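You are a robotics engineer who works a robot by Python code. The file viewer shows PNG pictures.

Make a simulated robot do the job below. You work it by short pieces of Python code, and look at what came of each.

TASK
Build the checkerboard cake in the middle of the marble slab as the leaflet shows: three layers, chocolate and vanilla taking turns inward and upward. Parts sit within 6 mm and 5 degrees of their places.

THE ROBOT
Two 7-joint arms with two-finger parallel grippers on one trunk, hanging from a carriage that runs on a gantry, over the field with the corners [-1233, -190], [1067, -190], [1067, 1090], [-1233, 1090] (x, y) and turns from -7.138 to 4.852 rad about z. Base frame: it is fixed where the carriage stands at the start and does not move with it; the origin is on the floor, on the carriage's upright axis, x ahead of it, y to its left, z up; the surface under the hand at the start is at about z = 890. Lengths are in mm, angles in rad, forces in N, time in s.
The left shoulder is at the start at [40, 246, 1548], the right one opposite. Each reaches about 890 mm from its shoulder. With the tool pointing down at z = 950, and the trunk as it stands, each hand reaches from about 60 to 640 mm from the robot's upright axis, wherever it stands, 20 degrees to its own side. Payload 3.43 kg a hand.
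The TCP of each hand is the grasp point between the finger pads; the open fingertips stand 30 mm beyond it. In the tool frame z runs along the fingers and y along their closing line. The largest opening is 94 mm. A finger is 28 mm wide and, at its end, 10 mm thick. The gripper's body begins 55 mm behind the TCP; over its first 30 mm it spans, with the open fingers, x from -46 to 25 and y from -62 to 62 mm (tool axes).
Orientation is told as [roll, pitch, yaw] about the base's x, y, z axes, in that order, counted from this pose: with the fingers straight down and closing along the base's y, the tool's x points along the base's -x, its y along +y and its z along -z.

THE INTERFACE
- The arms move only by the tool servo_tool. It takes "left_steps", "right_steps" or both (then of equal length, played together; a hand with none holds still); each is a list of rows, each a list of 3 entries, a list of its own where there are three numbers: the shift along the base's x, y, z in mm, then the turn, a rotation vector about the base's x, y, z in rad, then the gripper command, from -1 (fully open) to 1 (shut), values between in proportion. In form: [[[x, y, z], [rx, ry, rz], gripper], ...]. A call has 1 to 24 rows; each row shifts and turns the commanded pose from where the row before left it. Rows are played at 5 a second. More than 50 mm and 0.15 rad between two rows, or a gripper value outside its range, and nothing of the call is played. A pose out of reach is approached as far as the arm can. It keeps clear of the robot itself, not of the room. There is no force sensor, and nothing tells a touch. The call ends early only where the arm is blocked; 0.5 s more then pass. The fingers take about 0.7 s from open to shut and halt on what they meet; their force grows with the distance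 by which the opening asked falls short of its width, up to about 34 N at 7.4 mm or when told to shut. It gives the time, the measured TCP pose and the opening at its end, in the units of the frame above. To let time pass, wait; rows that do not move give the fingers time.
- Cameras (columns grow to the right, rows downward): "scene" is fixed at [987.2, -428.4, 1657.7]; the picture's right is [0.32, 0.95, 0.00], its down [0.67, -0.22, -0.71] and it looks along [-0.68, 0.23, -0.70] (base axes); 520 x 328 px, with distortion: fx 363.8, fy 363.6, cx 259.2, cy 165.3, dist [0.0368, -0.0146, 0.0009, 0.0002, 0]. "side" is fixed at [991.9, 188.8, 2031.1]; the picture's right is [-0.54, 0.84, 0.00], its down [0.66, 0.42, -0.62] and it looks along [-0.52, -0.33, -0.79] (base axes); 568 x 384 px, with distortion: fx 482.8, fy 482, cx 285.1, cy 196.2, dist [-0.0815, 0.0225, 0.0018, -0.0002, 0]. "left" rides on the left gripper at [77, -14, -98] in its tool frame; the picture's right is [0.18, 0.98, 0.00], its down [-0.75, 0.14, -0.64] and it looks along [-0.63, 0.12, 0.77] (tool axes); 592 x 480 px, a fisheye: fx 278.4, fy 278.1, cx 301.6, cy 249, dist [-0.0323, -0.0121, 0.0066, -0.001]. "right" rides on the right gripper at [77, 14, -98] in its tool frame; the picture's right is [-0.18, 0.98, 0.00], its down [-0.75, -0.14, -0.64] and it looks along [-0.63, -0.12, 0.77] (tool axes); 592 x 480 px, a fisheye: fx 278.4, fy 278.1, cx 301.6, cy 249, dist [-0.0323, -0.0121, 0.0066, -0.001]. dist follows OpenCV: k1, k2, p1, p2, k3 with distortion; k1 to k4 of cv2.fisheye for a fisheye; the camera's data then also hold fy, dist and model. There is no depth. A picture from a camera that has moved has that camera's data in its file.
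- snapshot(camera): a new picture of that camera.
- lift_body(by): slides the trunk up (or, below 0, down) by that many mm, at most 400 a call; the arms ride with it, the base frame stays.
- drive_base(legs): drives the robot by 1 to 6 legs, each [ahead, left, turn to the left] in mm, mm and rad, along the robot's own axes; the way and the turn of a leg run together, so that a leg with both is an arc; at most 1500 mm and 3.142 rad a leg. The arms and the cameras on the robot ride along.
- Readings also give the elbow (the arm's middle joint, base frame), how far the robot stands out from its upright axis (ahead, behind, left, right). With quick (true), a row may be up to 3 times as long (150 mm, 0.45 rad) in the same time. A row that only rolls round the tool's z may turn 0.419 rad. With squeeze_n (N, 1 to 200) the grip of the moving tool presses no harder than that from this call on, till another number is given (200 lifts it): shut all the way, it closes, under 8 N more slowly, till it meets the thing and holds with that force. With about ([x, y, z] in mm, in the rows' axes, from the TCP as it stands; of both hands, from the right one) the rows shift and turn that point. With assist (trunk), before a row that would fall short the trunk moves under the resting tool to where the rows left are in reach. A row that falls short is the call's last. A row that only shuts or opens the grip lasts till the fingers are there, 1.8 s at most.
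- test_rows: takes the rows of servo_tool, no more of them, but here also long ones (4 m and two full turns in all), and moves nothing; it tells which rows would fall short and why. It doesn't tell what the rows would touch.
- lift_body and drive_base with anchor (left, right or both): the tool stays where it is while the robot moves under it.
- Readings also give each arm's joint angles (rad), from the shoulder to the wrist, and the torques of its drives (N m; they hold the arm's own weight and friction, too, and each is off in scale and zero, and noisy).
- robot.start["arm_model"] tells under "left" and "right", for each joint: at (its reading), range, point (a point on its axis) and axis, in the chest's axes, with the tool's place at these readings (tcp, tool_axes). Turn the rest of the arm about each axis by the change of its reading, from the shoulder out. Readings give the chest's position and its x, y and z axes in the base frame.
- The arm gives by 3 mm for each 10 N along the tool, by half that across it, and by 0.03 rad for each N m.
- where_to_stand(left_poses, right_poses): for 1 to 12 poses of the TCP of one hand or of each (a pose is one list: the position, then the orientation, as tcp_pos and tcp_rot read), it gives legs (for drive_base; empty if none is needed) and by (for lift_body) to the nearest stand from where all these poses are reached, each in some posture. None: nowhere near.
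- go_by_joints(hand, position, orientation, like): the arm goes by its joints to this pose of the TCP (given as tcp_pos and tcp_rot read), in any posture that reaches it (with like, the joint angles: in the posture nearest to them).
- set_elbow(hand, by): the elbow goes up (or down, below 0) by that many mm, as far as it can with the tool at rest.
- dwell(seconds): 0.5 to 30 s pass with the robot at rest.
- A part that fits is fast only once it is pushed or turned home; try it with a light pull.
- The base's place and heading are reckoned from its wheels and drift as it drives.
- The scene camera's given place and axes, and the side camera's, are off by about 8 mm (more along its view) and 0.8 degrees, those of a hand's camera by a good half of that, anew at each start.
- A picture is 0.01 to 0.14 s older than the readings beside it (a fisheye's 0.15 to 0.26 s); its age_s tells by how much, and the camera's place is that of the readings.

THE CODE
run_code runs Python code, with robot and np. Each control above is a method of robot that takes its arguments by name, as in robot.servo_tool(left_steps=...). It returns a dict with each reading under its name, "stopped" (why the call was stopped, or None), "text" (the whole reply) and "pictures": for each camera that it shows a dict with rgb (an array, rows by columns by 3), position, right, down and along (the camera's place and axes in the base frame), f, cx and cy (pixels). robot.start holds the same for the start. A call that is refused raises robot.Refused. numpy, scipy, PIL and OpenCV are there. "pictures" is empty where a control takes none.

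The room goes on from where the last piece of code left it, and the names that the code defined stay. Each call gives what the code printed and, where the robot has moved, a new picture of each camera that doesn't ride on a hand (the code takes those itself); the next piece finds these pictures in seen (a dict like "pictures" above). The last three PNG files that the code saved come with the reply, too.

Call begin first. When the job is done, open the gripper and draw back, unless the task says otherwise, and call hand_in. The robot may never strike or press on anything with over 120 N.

Request:
begin()

```text
The code runs in /workdir/runs/start0.
time_s: 0.0
left_tcp_pos: [575.6, -24.4, 1212.9]
left_tcp_rot: [0.0, -0.001, 0.0]
left_gripper_width: 93.8
left_joint angles: [0.689, -0.279, -0.456, 1.162, 0.274, -1.906, 0.264]
left_joint torques: [20.31, -8.34, 0.1, 7.62, -0.26, -0.18, 0.03]
left_elbow: [266.1, 140.3, 1316.6]
right_tcp_pos: [376.2, -519.4, 1144.7]
right_tcp_rot: [0.0, 0.001, -0.001]
right_gripper_width: 93.9
right_joint angles: [0.108, 0.152, 0.611, 1.805, 0.152, -1.984, -0.764]
right_joint torques: [9.77, 8.98, 0.41, 8.28, 0.03, -0.04, 0.04]
right_elbow: [100.1, -313.1, 1219.6]
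trunk travel left (down, up): [-781.0, 0.0]
robot x, y, heading: [0.8, 1.0, 0.004]
stands out: [623.0, 94.0, 317.0, 581.0]
chest position: [1.0, 1.1, 1548.5]
chest axes: [[1.0, 0.0, 0.0], [0.0, 1.0, 0.0], [0.0, 0.0, 1.0]]
at 0 s; pictures: scene, side
```

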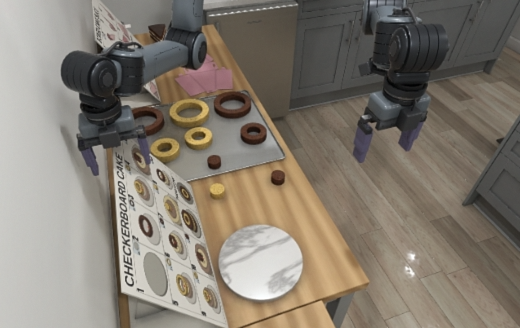

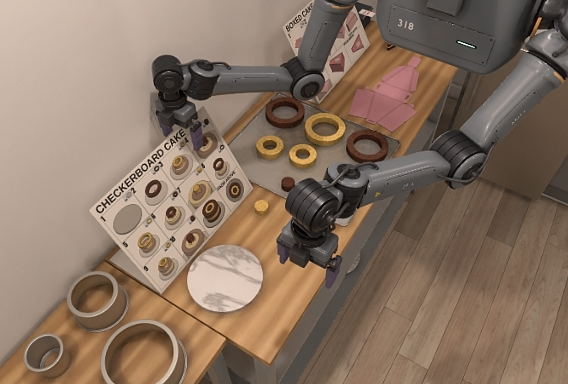

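```python
from PIL import Image
import cv2, json
print(robot.start.keys())
print({k:v for k,v in robot.start.items() if k not in('pictures','text')})
def save(p,name,s=1):
    im=Image.fromarray(p['rgb'] if isinstance(p,dict) else p)
    if s!=1: im=im.resize((int(im.width*s),int(im.height*s)),Image.LANCZOS)
    im.save(name)
L=robot.snapshot(camera='left'); R=robot.snapshot(camera='right')
print(L.keys(), L['text'])
pl=L['pictures']['left']; pr=R['pictures']['right']
print({k:v for k,v in pl.items() if k!='rgb'})
save(pl,'l.png',2); save(pr,'r.png',2)
save(robot.start['pictures']['side'],'side.png',2.5)
```

```text
dict_keys(['stopped', 'text', 'time_s', 'left_tcp_pos', 'left_tcp_rot', 'left_gripper_width', 'left_joint angles', 'left_joint torques', 'left_elbow', 'right_tcp_pos', 'right_tcp_rot', 'right_gripper_width', 'right_joint angles', 'right_joint torques', 'right_elbow', 'trunk travel left (down, up)', 'robot x, y, heading', 'stands out', 'chest position', 'chest axes', 'pictures', 'arm_model'])
{'stopped': None, 'time_s': 0.0, 'left_tcp_pos': [575.6, -24.4, 1212.9], 'left_tcp_rot': [0.0, -0.001, 0.0], 'left_gripper_width': 93.8, 'left_joint angles': [0.689, -0.279, -0.456, 1.162, 0.274, -1.906, 0.264], 'left_joint torques': [20.31, -8.34, 0.1, 7.62, -0.26, -0.18, 0.03], 'left_elbow': [266.1, 140.3, 1316.6], 'right_tcp_pos': [376.2, -519.4, 1144.7], 'right_tcp_rot': [0.0, 0.001, -0.001], 'right_gripper_width': 93.9, 'right_joint angles': [0.108, 0.152, 0.611, 1.805, 0.152, -1.984, -0.764], 'right_joint torques': [9.77, 8.98, 0.41, 8.28, 0.03, -0.04, 0.04], 'right_elbow': [100.1, -313.1, 1219.6], 'trunk travel left (down, up)': [-781.0, 0.0], 'robot x, y, heading': [0.8, 1.0, 0.004], 'stands out': [623.0, 94.0, 317.0, 581.0], 'chest position': [1.0, 1.1, 1548.5],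 'chest axes': [[1.0, 0.0, 0.0], [0.0, 1.0, 0.0], [0.0, 0.0, 1.0]], 'arm_model': {'left': {'at': [0.68993, -0.27978, -0.45588, 1.16309, 0.27349, -1.90607, 0.26389], 'range': [[-1.15192, 2.96706], [-0.40143, 2.56563], [-2.56563, 2.56563], [0.03491, 2.51327], [-1.46608, 1.46608], [-2.00713, 2.00713], [-3.00197, 3.00197]], 'point': [[40.0, 173.2, 0.0], [40.0, 246.2, 0.0], [102.2, 218.1, -75.3], [266.5, 139.4, -230.3], [504.9, -4.2, -170.2], [576.2, -23.5, -144.4], [576.2, -23.5, -199.4]], 'axis': [[0.0, -1.0, 0.0], [0.7712, 0.0, 0.6365], [-0.6118, 0.2762, 0.7413], [-0.4974, -0.863, -0.089], [-0.3177, 0.0858, 0.9443], [-0.2608, -0.9654, 0.0], [-0.0001, 0.0, 1.0]], 'slides': [False, False, False, False, False, False, False], 'tcp': [576.2, -23.5, -334.4], 'tool_axes': [[-1.0, -0.0001, -0.0001], [-0.0001, 1.0, 0.0], [0.0001, 0.0, -1.0]]}, 'right': {'at': [0.10751, 0.15115, 0.61121, 1.80519, 0.15202, -1.98461, -0.76428], 'range': [[-1.15192, 2.96706], [-0.40143, 2.56563], [-2.56563, 2.56563], [0.03491, 2.51327], [-1.46608, 1.46608], [-2.00713, 2.00713], [-3.00197, 3.00197]], 'point': [[40.0, -173.2, 0.0], [40.0, -246.2, 0.0], [50.8, -261.5, -99.9], [101.1, -314.9, -327.6], [324.8, -469.9, -243.7], [376.5, -519.4, -212.3], [376.5, -519.4, -267.3]], 'axis': [[0.0, -1.0, 0.0], [-0.9942, 0.0, -0.1073], [0.1061, -0.1506, -0.9829], [-0.5838, -0.8096, 0.061], [0.2902, -0.2783, -0.9156], [-0.6919, -0.722, 0.0002], [-0.0002, -0.0001, -1.0]], 'slides': [False, False, False, False, False, False, False], 'tcp': [376.4, -519.5, -402.3], 'tool_axes': [[-1.0, -0.0002, 0.0002], [-0.0002, 1.0, -0.0001], [-0.0002, -0.0001, -1.0]]}}}
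dict_keys(['stopped', 'text', 'taken', 'pictures']) taken
{'position': array([ 499.4,  -37.7, 1310.3]), 'right': array([-1.835e-01,  9.830e-01,  9.000e-04]), 'down': array([0.7533, 0.14  , 0.6426]), 'along': array([ 0.6315,  0.1187, -0.7663]), 'f': 278.4, 'cx': 301.6, 'cy': 249.0, 'fy': 278.1, 'dist': array([-0.0323, -0.0121,  0.0066, -0.001 ]), 'model': 'fisheye', 'age_s': 0.214}
at 0 s; pictures: l.png, r.png, side.png
```

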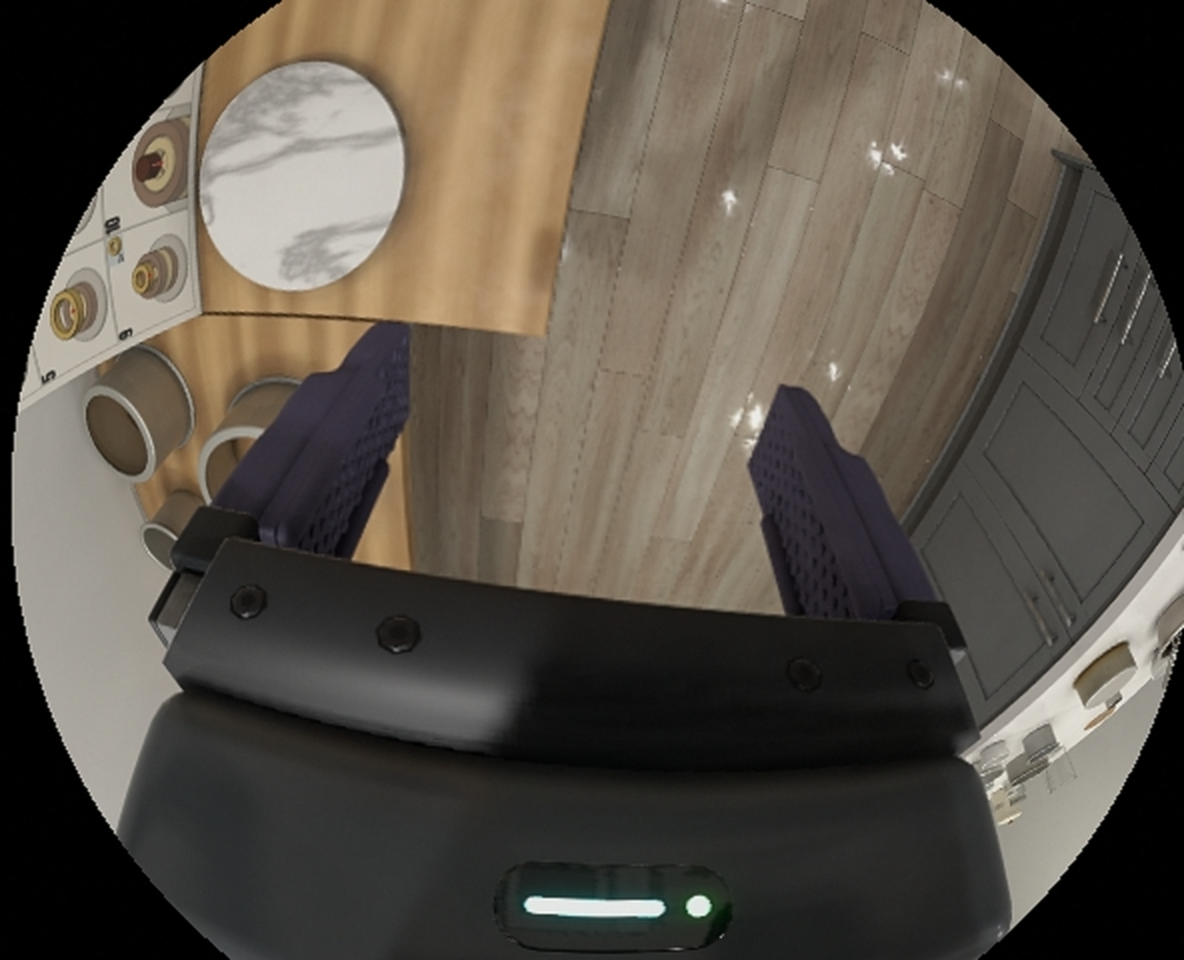

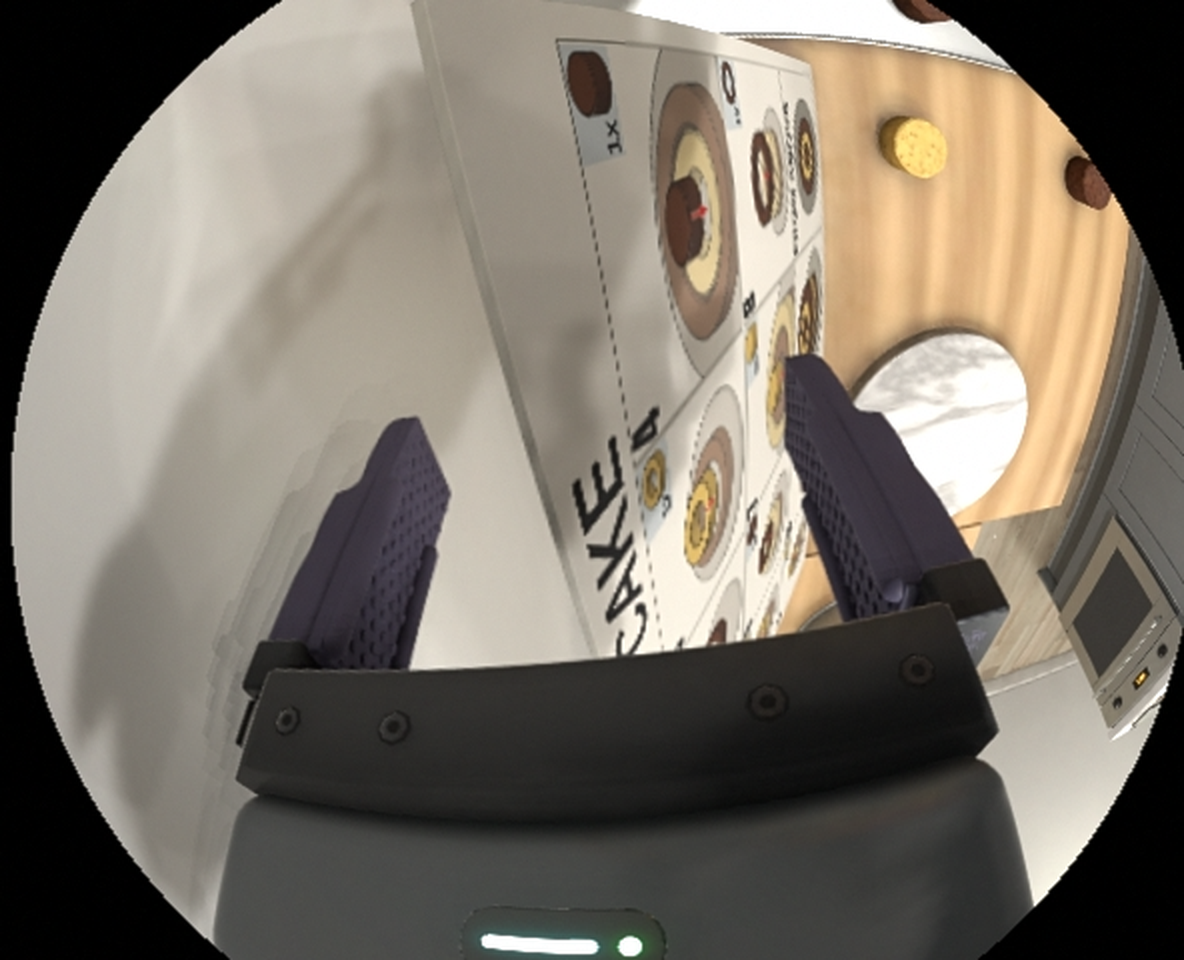

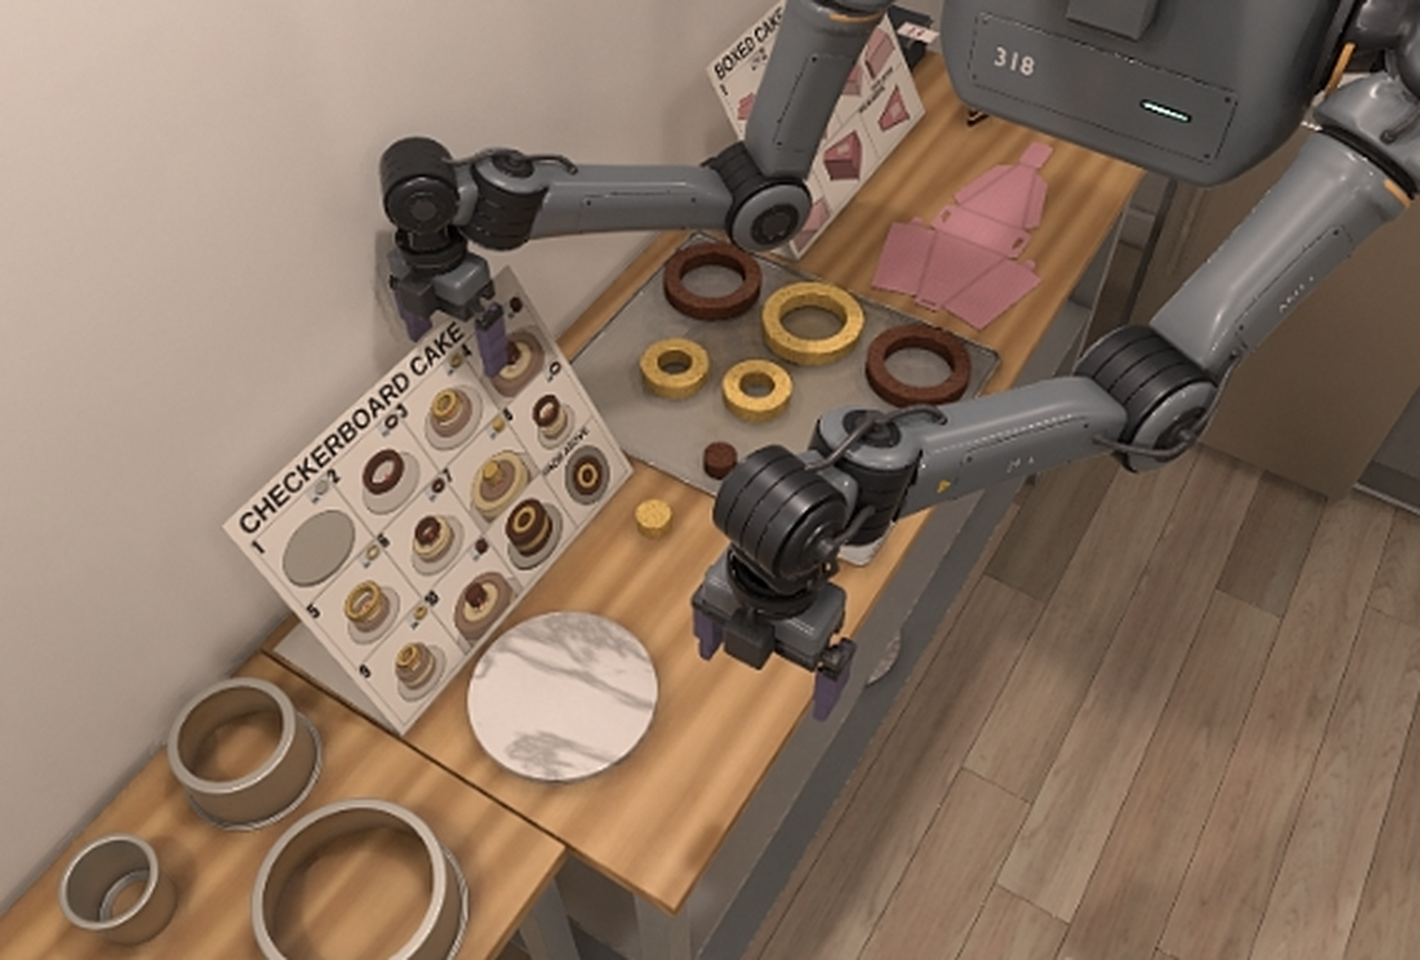

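```python
from scipy.spatial.transform import Rotation as Rot
def KD(p):
    K=np.array([[p['f'],0,p['cx']],[0,p.get('fy',p['f']),p['cy']],[0,0,1.]])
    return K,np.array(p['dist'],float)
def axes(p):
    M=np.array([p['right'],p['down'],p['along']],float)
    u,s,vt=np.linalg.svd(M); return u@vt
def proj(p,P):
    P=np.atleast_2d(np.array(P,float)); c=(P-np.array(p['position']))@axes(p).T
    K,D=KD(p)
    if p.get('model')=='fisheye':
        r=np.hypot(c[:,0],c[:,1]); th=np.arctan2(r,c[:,2])
        td=th*(1+D[0]*th**2+D[1]*th**4+D[2]*th**6+D[3]*th**8)
        s=td/np.maximum(r,1e-9)
        uv=np.stack([K[0,0]*c[:,0]*s+K[0,2],K[1,1]*c[:,1]*s+K[1,2]],1)
        uv[th>1.5]=-1000
        return uv
    x=c[:,0]/c[:,2]; y=c[:,1]/c[:,2]; r2=x*x+y*y
    k=1+D[0]*r2+D[1]*r2**2+D[4]*r2**3
    xd=x*k+2*D[2]*x*y+D[3]*(r2+2*x*x); yd=y*k+D[2]*(r2+2*y*y)+2*D[3]*x*y
    uv=np.stack([K[0,0]*xd+K[0,2],K[1,1]*yd+K[1,2]],1)
    uv[(c[:,2]<=0)|(r2>1.3)]=-1000
    return uv
def ray(p,uv):
    uv=np.atleast_2d(np.array(uv,float)); K,D=KD(p)
    if p.get('model')=='fisheye':
        x=(uv[:,0]-K[0,2])/K[0,0]; y=(uv[:,1]-K[1,2])/K[1,1]; td=np.hypot(x,y); th=td.copy()
        for i in range(20):
            f=th*(1+D[0]*th**2+D[1]*th**4+D[2]*th**6+D[3]*th**8)-td
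            df=1+3*D[0]*th**2+5*D[1]*th**4+7*D[2]*th**6+9*D[3]*th**8
            th-=f/df
        s=np.sin(th)/np.maximum(td,1e-9)
        d=np.stack([x*s,y*s,np.cos(th)],1)
    else:
        n=cv2.undistortPoints(uv.reshape(-1,1,2),K,D).reshape(-1,2)
        d=np.c_[n,np.ones(len(n))]; d/=np.linalg.norm(d,axis=1)[:,None]
    return d@axes(p)
def onz(p,uv,z):
    d=ray(p,uv); o=np.array(p['position'],float)
    return o+d*((z-o[2])/d[:,2])[:,None]
def planeview(p,O,U,V,w,h,res):
    # pixel (c,r) -> O+c*res*U+r*res*V
    cc,rr=np.meshgrid(np.arange(w),np.arange(h))
    P=np.array(O,float)+cc.reshape(-1,1)*res*np.array(U,float)+rr.reshape(-1,1)*res*np.array(V,float)
    uv=proj(p,P).astype(np.float32).reshape(h,w,2)
    return cv2.remap(p['rgb'],uv[...,0],uv[...,1],cv2.INTER_CUBIC)
def top(p,x0,x1,y0,y1,z,res=1.,grid=50):
    # right = +x, up = +y
    w=int((x1-x0)/res); h=int((y1-y0)/res)
    im=planeview(p,[x0,y1,z],[1,0,0],[0,-1,0],w,h,res).copy()
    if grid:
        ov=im.copy()
        for x in np.arange(np.ceil(x0/grid)*grid,x1,grid):
            c=int(round((x-x0)/res)); cv2.line(ov,(c,0),(c,h),(0,255,255),1); cv2.putText(im,str(int(x)),(c+2,12),0,0.4,(0,0,255),1);cv2.putText(ov,str(int(x)),(c+2,12),0,0.4,(0,0,255),1)
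        for y in np.arange(np.ceil(y0/grid)*grid,y1,grid):
            r=int(round((y1-y)/res)); cv2.line(ov,(0,r),(w,r),(0,255,255),1); cv2.putText(im,str(int(y)),(2,r-2),0,0.4,(0,0,255),1);cv2.putText(ov,str(int(y)),(2,r-2),0,0.4,(0,0,255),1)
        im=cv2.addWeighted(im,0.65,ov,0.35,0)
    return im
S0=robot.start['pictures']
print({k:v for k,v in S0['scene'].items() if k!='rgb'})
save(top(S0['scene'],-500,800,-650,50,890,1,100),'a.png')
save(top(S0['side'],-500,800,-650,50,890,1,100),'b.png')
save(top(pl,200,900,-650,50,890,1,100),'c.png')
```

```text
{'position': array([ 987.2, -428.4, 1657.7]), 'right': array([0.3175, 0.9483, 0.    ]), 'down': array([ 0.6658, -0.2229, -0.7121]), 'along': array([-0.6753,  0.2261, -0.7021]), 'f': 363.8, 'cx': 259.2, 'cy': 165.3, 'fy': 363.6, 'dist': array([ 0.0368, -0.0146,  0.0009,  0.0002,  0.    ]), 'model': 'radial', 'age_s': 0.044}
at 0 s; pictures: a.png, b.png, c.png
```

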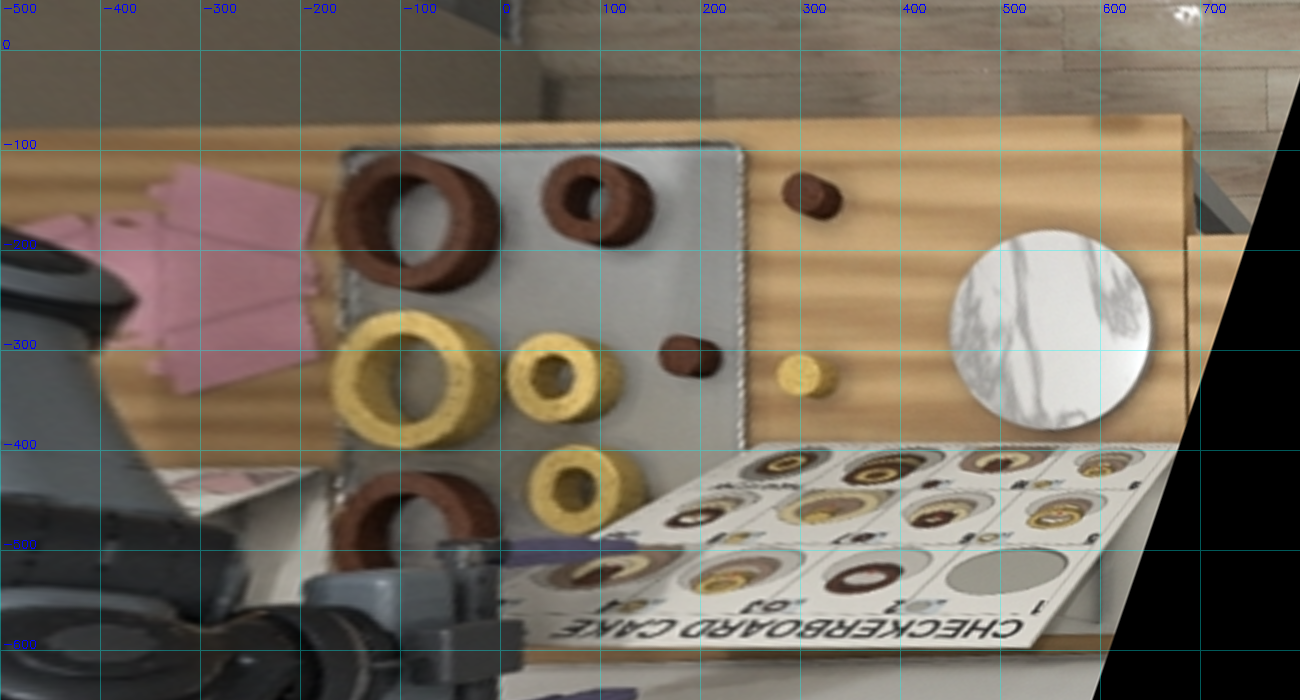

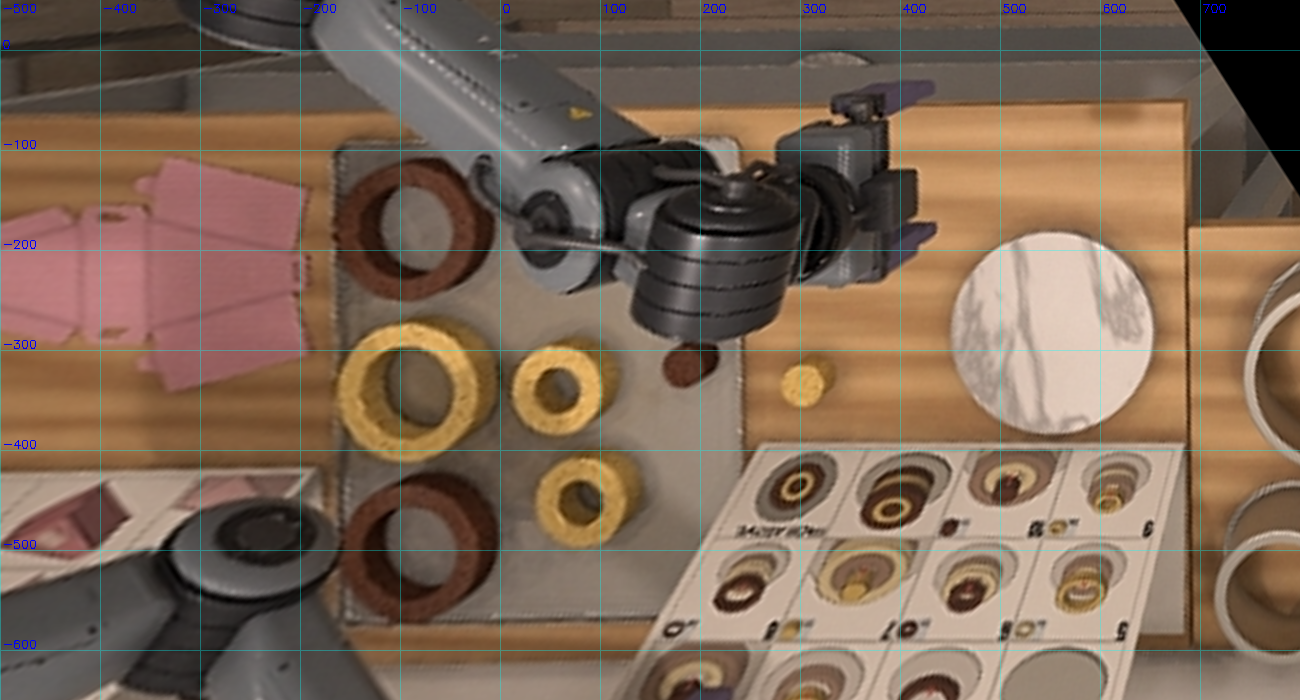

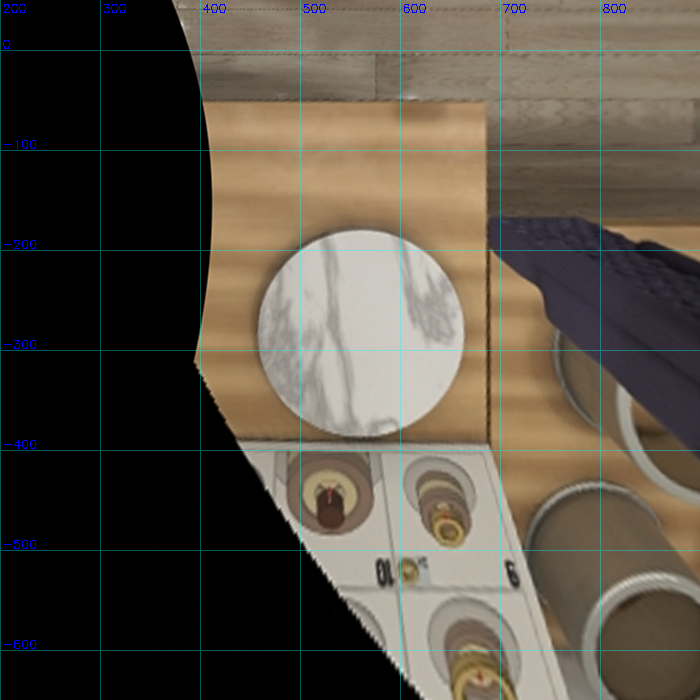

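```python
def tri(obs):
    A=np.zeros((3,3)); b=np.zeros(3)
    for p,uv in obs:
        d=ray(p,uv)[0]; M=np.eye(3)-np.outer(d,d); A+=M; b+=M@np.array(p['position'])
    X=np.linalg.solve(A,b)
    return X.round(1),[ (proj(p,X)[0]-np.array(uv)).round(1) for p,uv in obs]
sd,sc=S0['side'],S0['scene']
print(tri([(sd,(89,209.3)),(sc,(121,292))]))
print(tri([(sd,(204.2,106.2)),(pr,(208,0))]))
print(tri([(sd,(161,293.5)),(sc,(228,327)),(pl,(101,156))]))
print(tri([(sd,(253,188)),(sc,(190,182)),(pr,(406,32))]))
save(sc,'a.png',2.5)
```

```text
(array([ 684.7, -539.7, 1153. ]), [array([-0.1,  0.6]), array([-0.5, -0.8])])
(array([ 274.7, -524.7, 1166.1]), [array([ 0.2, -0.1]), array([-1. ,  1.7])])
(array([ 683.4, -390.7,  894.7]), [array([-0.1, -0.3]), array([1.5, 1. ]), array([-0.9, -1. ])])
(array([ 274.9, -383.8,  914.7]), [array([-0.8, -1.1]), array([ 3.1, -0.5]), array([-4.7,  0.1])])
at 0 s; pictures: a.png
```

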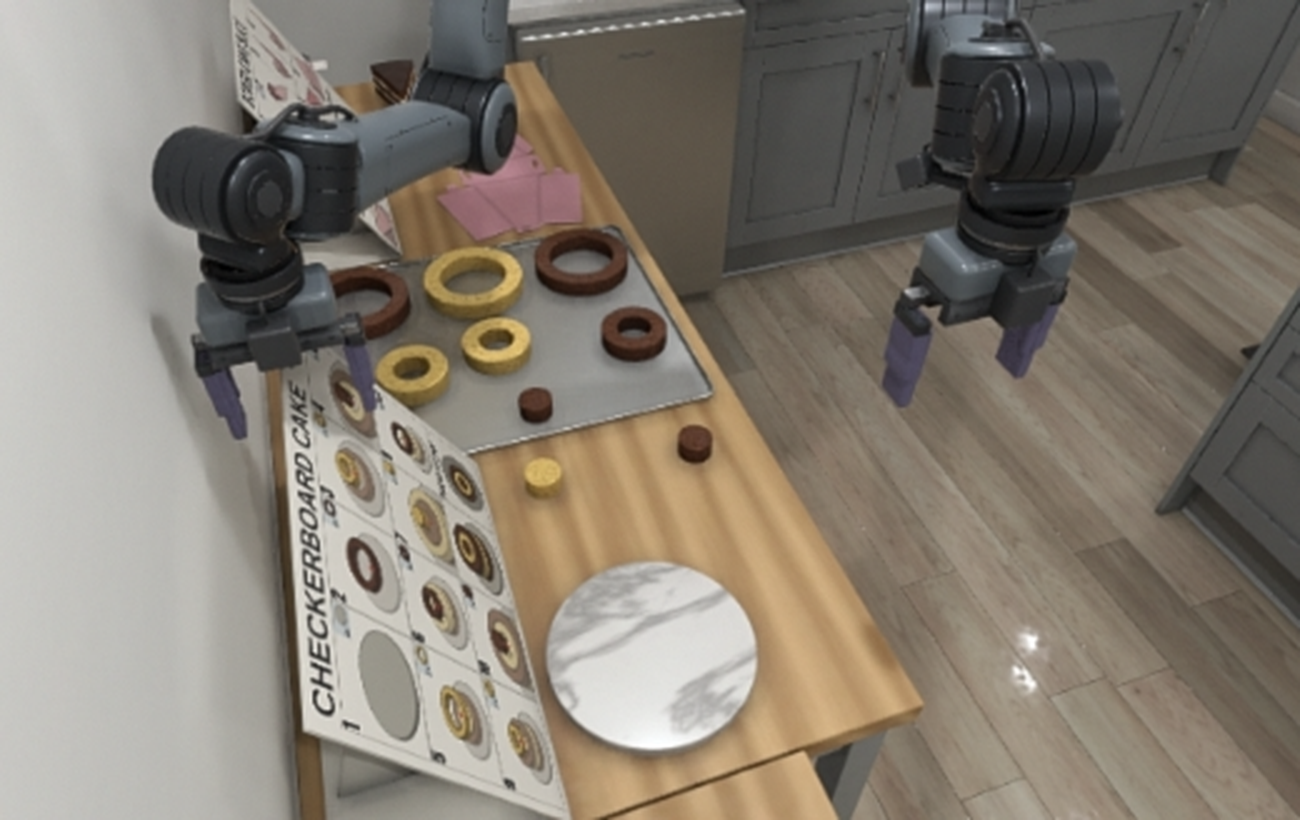

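```python
R0=np.diag([-1.,1,-1])
def Rm(rpy): return Rot.from_euler('xyz',rpy).as_matrix()@R0
def rpy_of(R): return Rot.from_matrix(R@R0.T).as_euler('xyz')
ST=dict(robot.start)
GR={'left':-1.,'right':-1.}
def upd(r):
    for k,v in r.items():
        if k not in('pictures',): ST[k]=v
    if r.get('stopped'): print('STOPPED',r['stopped'])
    return r
def pose(h): return np.array(ST[h+'_tcp_pos'],float),Rm(ST[h+'_tcp_rot'])
def show(h):
    print(h,ST[h+'_tcp_pos'],ST[h+'_tcp_rot'],'w',ST[h+'_gripper_width'],'q',ST[h+'_joint angles'],'elb',ST[h+'_elbow'],'t',ST['time_s'])
def mkrows(d,rv,g,step=30,astep=0.12,ease=True):
    d=np.array(d,float); rv=np.array(rv,float)
    n=max(1,int(np.ceil(max(np.linalg.norm(d)/step,np.linalg.norm(rv)/astep))))
    w=np.ones(n)
    if ease and n>=2: w=np.r_[0.5,np.ones(n-1),0.5]
    w=w/w.sum()
    return [[(d*x).tolist(),(rv*x).tolist(),float(g)] for x in w]
def play(h,rows,**kw):
    r=None
    for i in range(0,len(rows),24):
        r=upd(robot.servo_tool(**{h+'_steps':rows[i:i+24]},**kw))
        if r.get('stopped'): break
    return r
def rel(h,d,rv=(0,0,0),step=30,astep=0.12,**kw):
    return play(h,mkrows(d,rv,GR[h],step,astep),**kw)
def goto(h,pos=None,rpy=None,step=30,astep=0.12,**kw):
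    p,R=pose(h)
    d=np.zeros(3) if pos is None else np.array(pos,float)-p
    rv=np.zeros(3) if rpy is None else Rot.from_matrix(Rm(rpy)@R.T).as_rotvec()
    return rel(h,d,rv,step,astep,**kw)
def snap(h):
    p=robot.snapshot(camera=h)['pictures'][h]
    if h in('left','right'):
        p['tcp']=np.array(ST[h+'_tcp_pos'],float); p['rpy']=np.array(ST[h+'_tcp_rot'],float); p['hand']=h
    return p
r=rel('right',[0,0,100],step=20); print(r['text']); print(r['pictures'].keys())
```

```text
time_s: 0.6
left_tcp_pos: [575.7, -24.4, 1212.9]
left_tcp_rot: [0.0, -0.001, 0.0]
left_gripper_width: 93.8
left_joint angles: [0.689, -0.279, -0.456, 1.162, 0.274, -1.906, 0.264]
left_joint torques: [19.52, -8.04, -0.16, 9.14, -0.25, -0.22, 0.07]
left_elbow: [266.1, 140.3, 1316.6]
right_tcp_pos: [377.2, -519.6, 1149.8]
right_tcp_rot: [0.0, 0.001, -0.001]
right_gripper_width: 93.9
right_joint angles: [0.112, 0.155, 0.609, 1.81, 0.152, -1.993, -0.763]
right_joint torques: [10.04, 9.14, 0.18, 7.8, -0.03, -0.09, 0.07]
right_elbow: [101.4, -315.7, 1222.2]
right hand out of reach, approached as far as the arm can: row 1 (row 1: the arm would meet the robot's body; short by 6.0 mm and 0.0 rad)
right joints allow a turn about the tool's z of: [0.0, -2.443]
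trunk travel left (down, up): [-781.0, 0.0]
robot x, y, heading: [0.8, 1.0, 0.004]
stands out: [624.0, 94.0, 317.0, 582.0]
chest position: [1.0, 1.1, 1548.5]
chest axes: [[1.0, 0.0, 0.0001], [0.0, 1.0, 0.0], [-0.0001, 0.0, 1.0]]
dict_keys([])
at 1 s; pictures: scene, side
```

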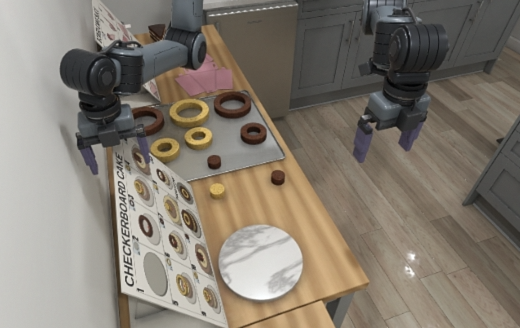

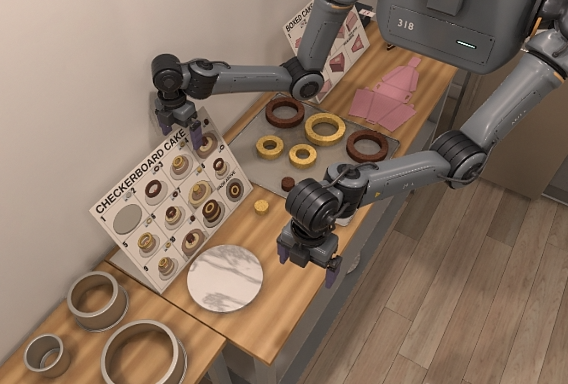

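```python
def test(h,rows):
    r=robot.test_rows(**{h+'_steps':rows}); return r['text']
print(test('right',[[[0,0,100],[0,0,0],-1]]))
print(test('right',[[[40,0,100],[0,-0.3,0],-1]]))
print(test('right',[[[60,0,100],[0,0,0],-1]]))
print(test('right',[[[0,0,70],[0,-0.3,0],-1],[[0,200,0],[0,0,0],-1]]))
```

```text
right hand would fall short: row 1 (row 1: joint 6 at its end (1 is at the shoulder); short by 101.0 mm and 0.0 rad; another posture of the arm reaches the last pose; with assist the robot looks for a place from which the rows are in reach)
right hand would fall short: row 1 (row 1: the arm would meet the robot's body; short by 63.0 mm and 0.175 rad; another posture of the arm reaches the last pose; with assist the robot looks for a place from which the rows are in reach)
right hand would fall short: row 1 (row 1: the arm would meet the robot's body; short by 117.0 mm and 0.0 rad; another posture of the arm reaches the last pose; with assist the robot looks for a place from which the rows are in reach)
right hand would fall short: row 2 (row 2: the arm would meet the robot's body; short by 112.0 mm and 0.0 rad; another posture of the arm reaches the last pose; with assist the robot looks for a place from which the rows are in reach)
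at 1 s; pictures: scene, side
```

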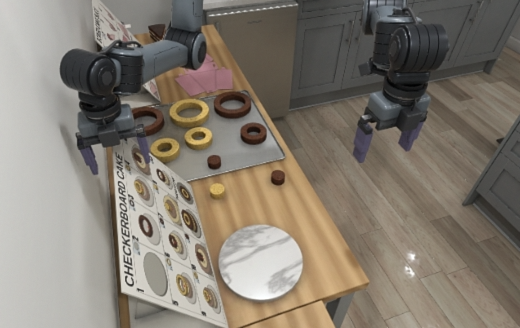

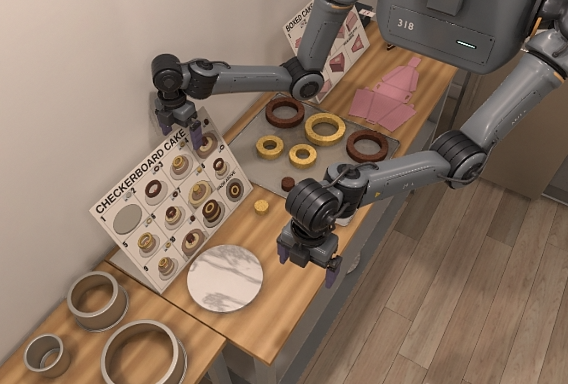

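```python
r=upd(robot.set_elbow(hand='right',by=60)); show('right')
print(test('right',[[[0,0,70],[0,0,0],-1]]))
print(test('right',[[[0,0,70],[0,0,0],-1],[[0,200,0],[0,0,0],-1]]))
```

```text
right [377.1, -519.5, 1149.7] [0.0, 0.001, -0.001] w 93.9 q [0.112, 0.155, 0.609, 1.808, 0.152, -1.993, -0.763] elb [101.4, -315.7, 1222.2] t 1.1
right hand would fall short: row 1 (row 1: joint 6 at its end (1 is at the shoulder); short by 71.0 mm and 0.0 rad; another posture of the arm reaches the last pose; with assist the robot looks for a place from which the rows are in reach)
right hand would fall short: row 1, 2 (row 1: joint 6 at its end (1 is at the shoulder); short by 71.0 mm and 0.0 rad; another posture of the arm reaches the last pose; with assist the robot looks for a place from which the rows are in reach)
at 1 s; pictures: scene, side
```

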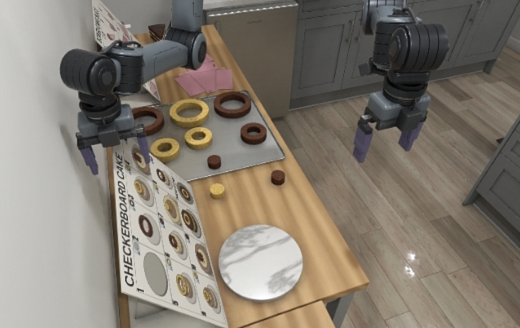

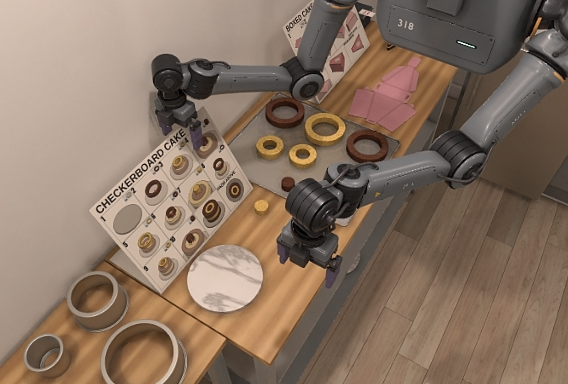

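```python
print(r['text'])
AM=robot.start['arm_model']
def fk(h,q,full=False):
    m=AM[h]; T=np.eye(4); pts=[]
    for i in range(7):
        a=np.array(m['axis'][i]); a=a/np.linalg.norm(a); p=np.array(m['point'][i])
        pts.append((T@np.r_[p,1])[:3])
        R=Rot.from_rotvec(a*(q[i]-m['at'][i])).as_matrix()
        Ti=np.eye(4); Ti[:3,:3]=R; Ti[:3,3]=p-R@p; T=T@Ti
    pos=(T@np.r_[m['tcp'],1])[:3]; R=T[:3,:3]@np.array(m['tool_axes']).T
    C=np.array(ST['chest axes']).T; c=np.array(ST['chest position'])
    if full: return C@pos+c,C@R,np.array(pts)@C.T+c
    return C@pos+c,C@R
print(fk('right',ST['right_joint angles'],True))
for rows in ([[[0,0,70],[0,-0.3,0],-1]],[[[0,0,70],[-0.15,-0.3,0],-1]],[[[0,0,70],[0,-0.4,0],-1],[[0,150,0],[0,0,0],-1]],[[[-150,0,0],[0,0,0],-1]],[[[-40,0,70],[0,-0.3,0],-1]],[[[40,0,70],[0,-0.3,0],-1]]):
    print(rows,test('right',rows))
```

```text
time_s: 1.1
left_tcp_pos: [575.6, -24.4, 1212.9]
left_tcp_rot: [0.0, -0.001, 0.0]
left_gripper_width: 93.8
left_joint angles: [0.689, -0.279, -0.456, 1.162, 0.274, -1.906, 0.264]
left_joint torques: [19.65, -7.94, 0.13, 9.4, -0.23, -0.25, -0.01]
left_elbow: [266.1, 140.3, 1316.6]
right_tcp_pos: [377.1, -519.5, 1149.7]
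right_tcp_rot: [0.0, 0.001, -0.001]
right_gripper_width: 93.9
right_joint angles: [0.112, 0.155, 0.609, 1.808, 0.152, -1.993, -0.763]
right_joint torques: [9.75, 8.42, 0.37, 8.18, 0.02, 0.0, 0.02]
right_elbow: [101.4, -315.7, 1222.2]
right hand out of reach, approached as far as the arm can: row 1
trunk travel left (down, up): [-781.0, 0.0]
robot x, y, heading: [0.8, 1.0, 0.004]
stands out: [623.0, 94.0, 317.0, 582.0]
chest position: [1.0, 1.1, 1548.5]
chest axes: [[1.0, 0.0, 0.0], [0.0, 1.0, 0.0], [0.0, 0.0, 1.0]]
(array([ 378.59143962, -518.4098427 , 1149.67130403]), array([[-9.99999657e-01, -8.59831647e-04,  1.60350552e-04],
       [-8.59853559e-04,  9.99999655e-01, -1.17359056e-05],
       [-1.60360403e-04, -1.19137759e-05, -1.00000001e+00]]), array([[  41.        , -172.1       , 1548.5       ],
       [  41.        , -245.1       , 1548.5       ],
       [  52.24177385, -260.78674168, 1448.70877465],
       [ 103.58065863, -315.02282716, 1221.43865796],
       [ 327.03082619, -469.10786423, 1307.6577044 ],
       [ 378.62292661, -518.32658606, 1339.67133581],
       [ 378.6427352 , -518.32171021, 1284.67133959]]))
[[[0, 0, 70], [0, -0.3, 0], -1]] every row is in reach
[[[0, 0, 70], [-0.15, -0.3, 0], -1]] every row is in reach
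[[[0, 0, 70], [0, -0.4, 0], -1], [[0, 150, 0], [0, 0, 0], -1]] every row is in reach
[[[-150, 0, 0], [0, 0, 0], -1]] right hand would fall short: row 1 (row 1: joint 6 at its end (1 is at the shoulder); short by 108.0 mm and 0.0 rad; another posture of the arm reaches the last pose; with assist the robot looks for a place from which the rows are in reach)
[[[-40, 0, 70], [0, -0.3, 0], -1]] right hand would fall short: row 1 (row 1: joint 6 at its end (1 is at the shoulder); short by 12.0 mm and 0.035 rad; another posture of the arm reaches the last pose; with assist the robot looks for a place from which the rows are in reach)
[[[40, 0, 70], [0, -0.3, 0], -1]] every row is in reach
at 1 s; pictures: scene, side
```

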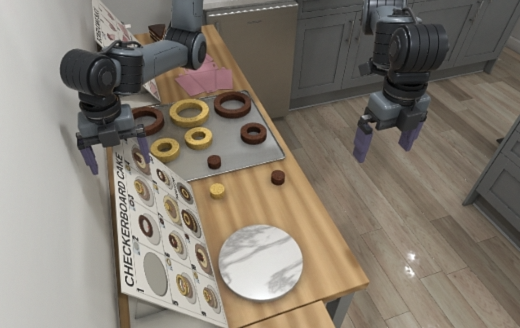

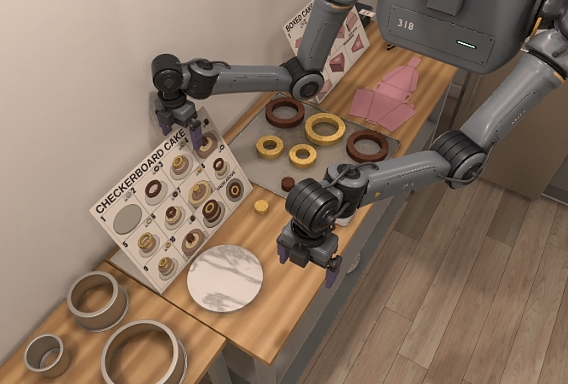

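```python
rows=mkrows([40,0,95],[0,-0.45,0],-1,step=15,astep=0.07)
t=test('right',rows); print(t)
if 'every row' in t:
    r=play('right',rows); show('right')
    pr=snap('right'); save(pr,'r.png',1.5)
```

```text
every row is in reach
right [413.5, -519.2, 1244.4] [0.002, -0.45, 0.0] w 93.9 q [0.316, -0.038, 0.827, 2.037, 0.213, -1.927, -1.025] elb [165.5, -253.5, 1231.6] t 3.0
at 3 s; pictures: scene, side, r.png
```

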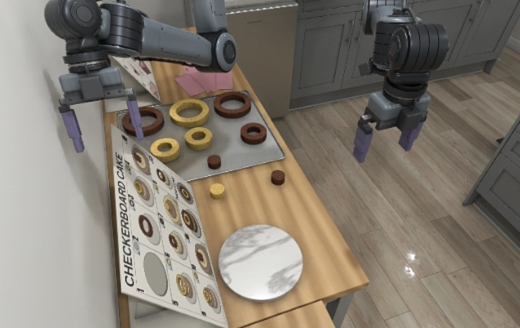

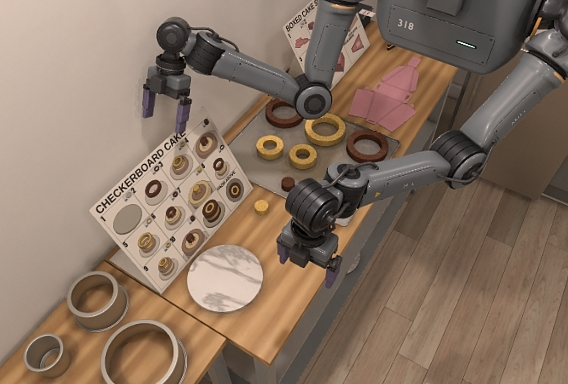

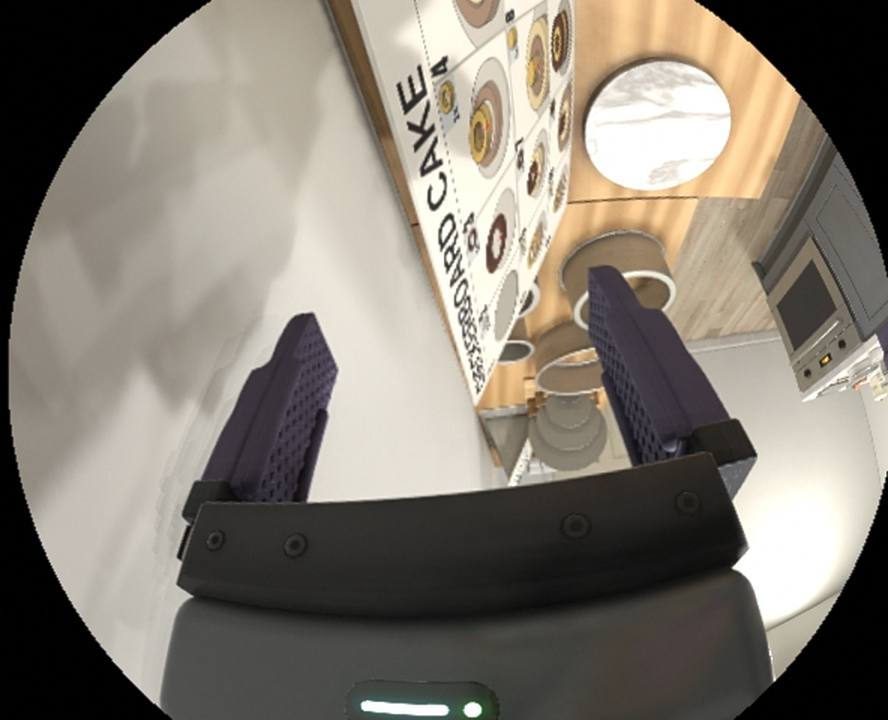

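```python
r=upd(robot.drive_base(legs=[[0,380,0],[0,0,-1.5748],[0,450,0]])); print(r['text'])
```

```text
time_s: 11.8
left_tcp_pos: [427.8, -195.5, 1213.2]
left_tcp_rot: [0.0, 0.001, -1.575]
left_gripper_width: 93.8
left_joint angles: [0.689, -0.279, -0.456, 1.162, 0.274, -1.906, 0.264]
left_joint torques: [20.33, -7.61, 0.72, 8.33, -0.16, -0.2, -0.04]
left_elbow: [591.7, 115.0, 1318.8]
right_tcp_pos: [-65.8, -31.7, 1245.5]
right_tcp_rot: [0.001, -0.449, -1.577]
right_gripper_width: 93.9
right_joint angles: [0.316, -0.037, 0.826, 2.033, 0.213, -1.925, -1.023]
right_joint torques: [11.43, 6.27, -2.48, 7.23, -0.29, 0.22, 0.04]
right_elbow: [197.1, 214.2, 1230.3]
trunk travel left (down, up): [-781.0, 0.0]
robot x, y, heading: [454.8, 379.7, -1.577]
stands out: [623.0, 94.0, 317.0, 581.0]
chest position: [454.4, 379.9, 1548.2]
chest axes: [[-0.0046, -1.0, 0.0], [1.0, -0.0046, 0.0001], [-0.0001, 0.0, 1.0]]
at 12 s; pictures: scene, side
```

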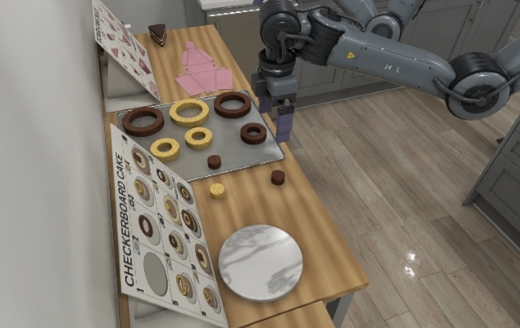

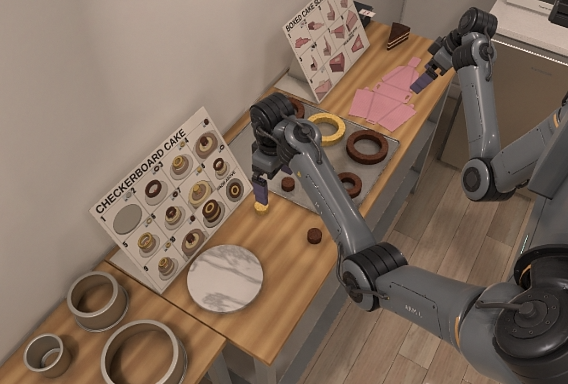

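```python
Y0=-np.pi/2
p,R=pose('left')
rows=mkrows(np.array([520,-360,1110])-p,Rot.from_matrix(Rm([0,-0.6,Y0])@R.T).as_rotvec(),-1)
t=test('left',rows); print(t)
if 'every row' in t:
    play('left',rows); show('left')
    pl=snap('left'); save(pl,'l.png',2)
    O=np.array([700,-548,1170.]); V=np.array([0,149,-260.]); V/=np.linalg.norm(V)
    save(planeview(pl,O,[-1,0,0],V,1320,990,1/3),'a.png')
```

```text
every row is in reach
left [521.9, -359.9, 1110.6] [-0.001, -0.601, -1.571] w 93.8 q [0.778, -0.173, -0.349, 0.684, 0.166, -0.902, 0.25] elb [631.4, 87.4, 1331.6] t 14.1
at 14 s; pictures: scene, side, l.png, a.png
```

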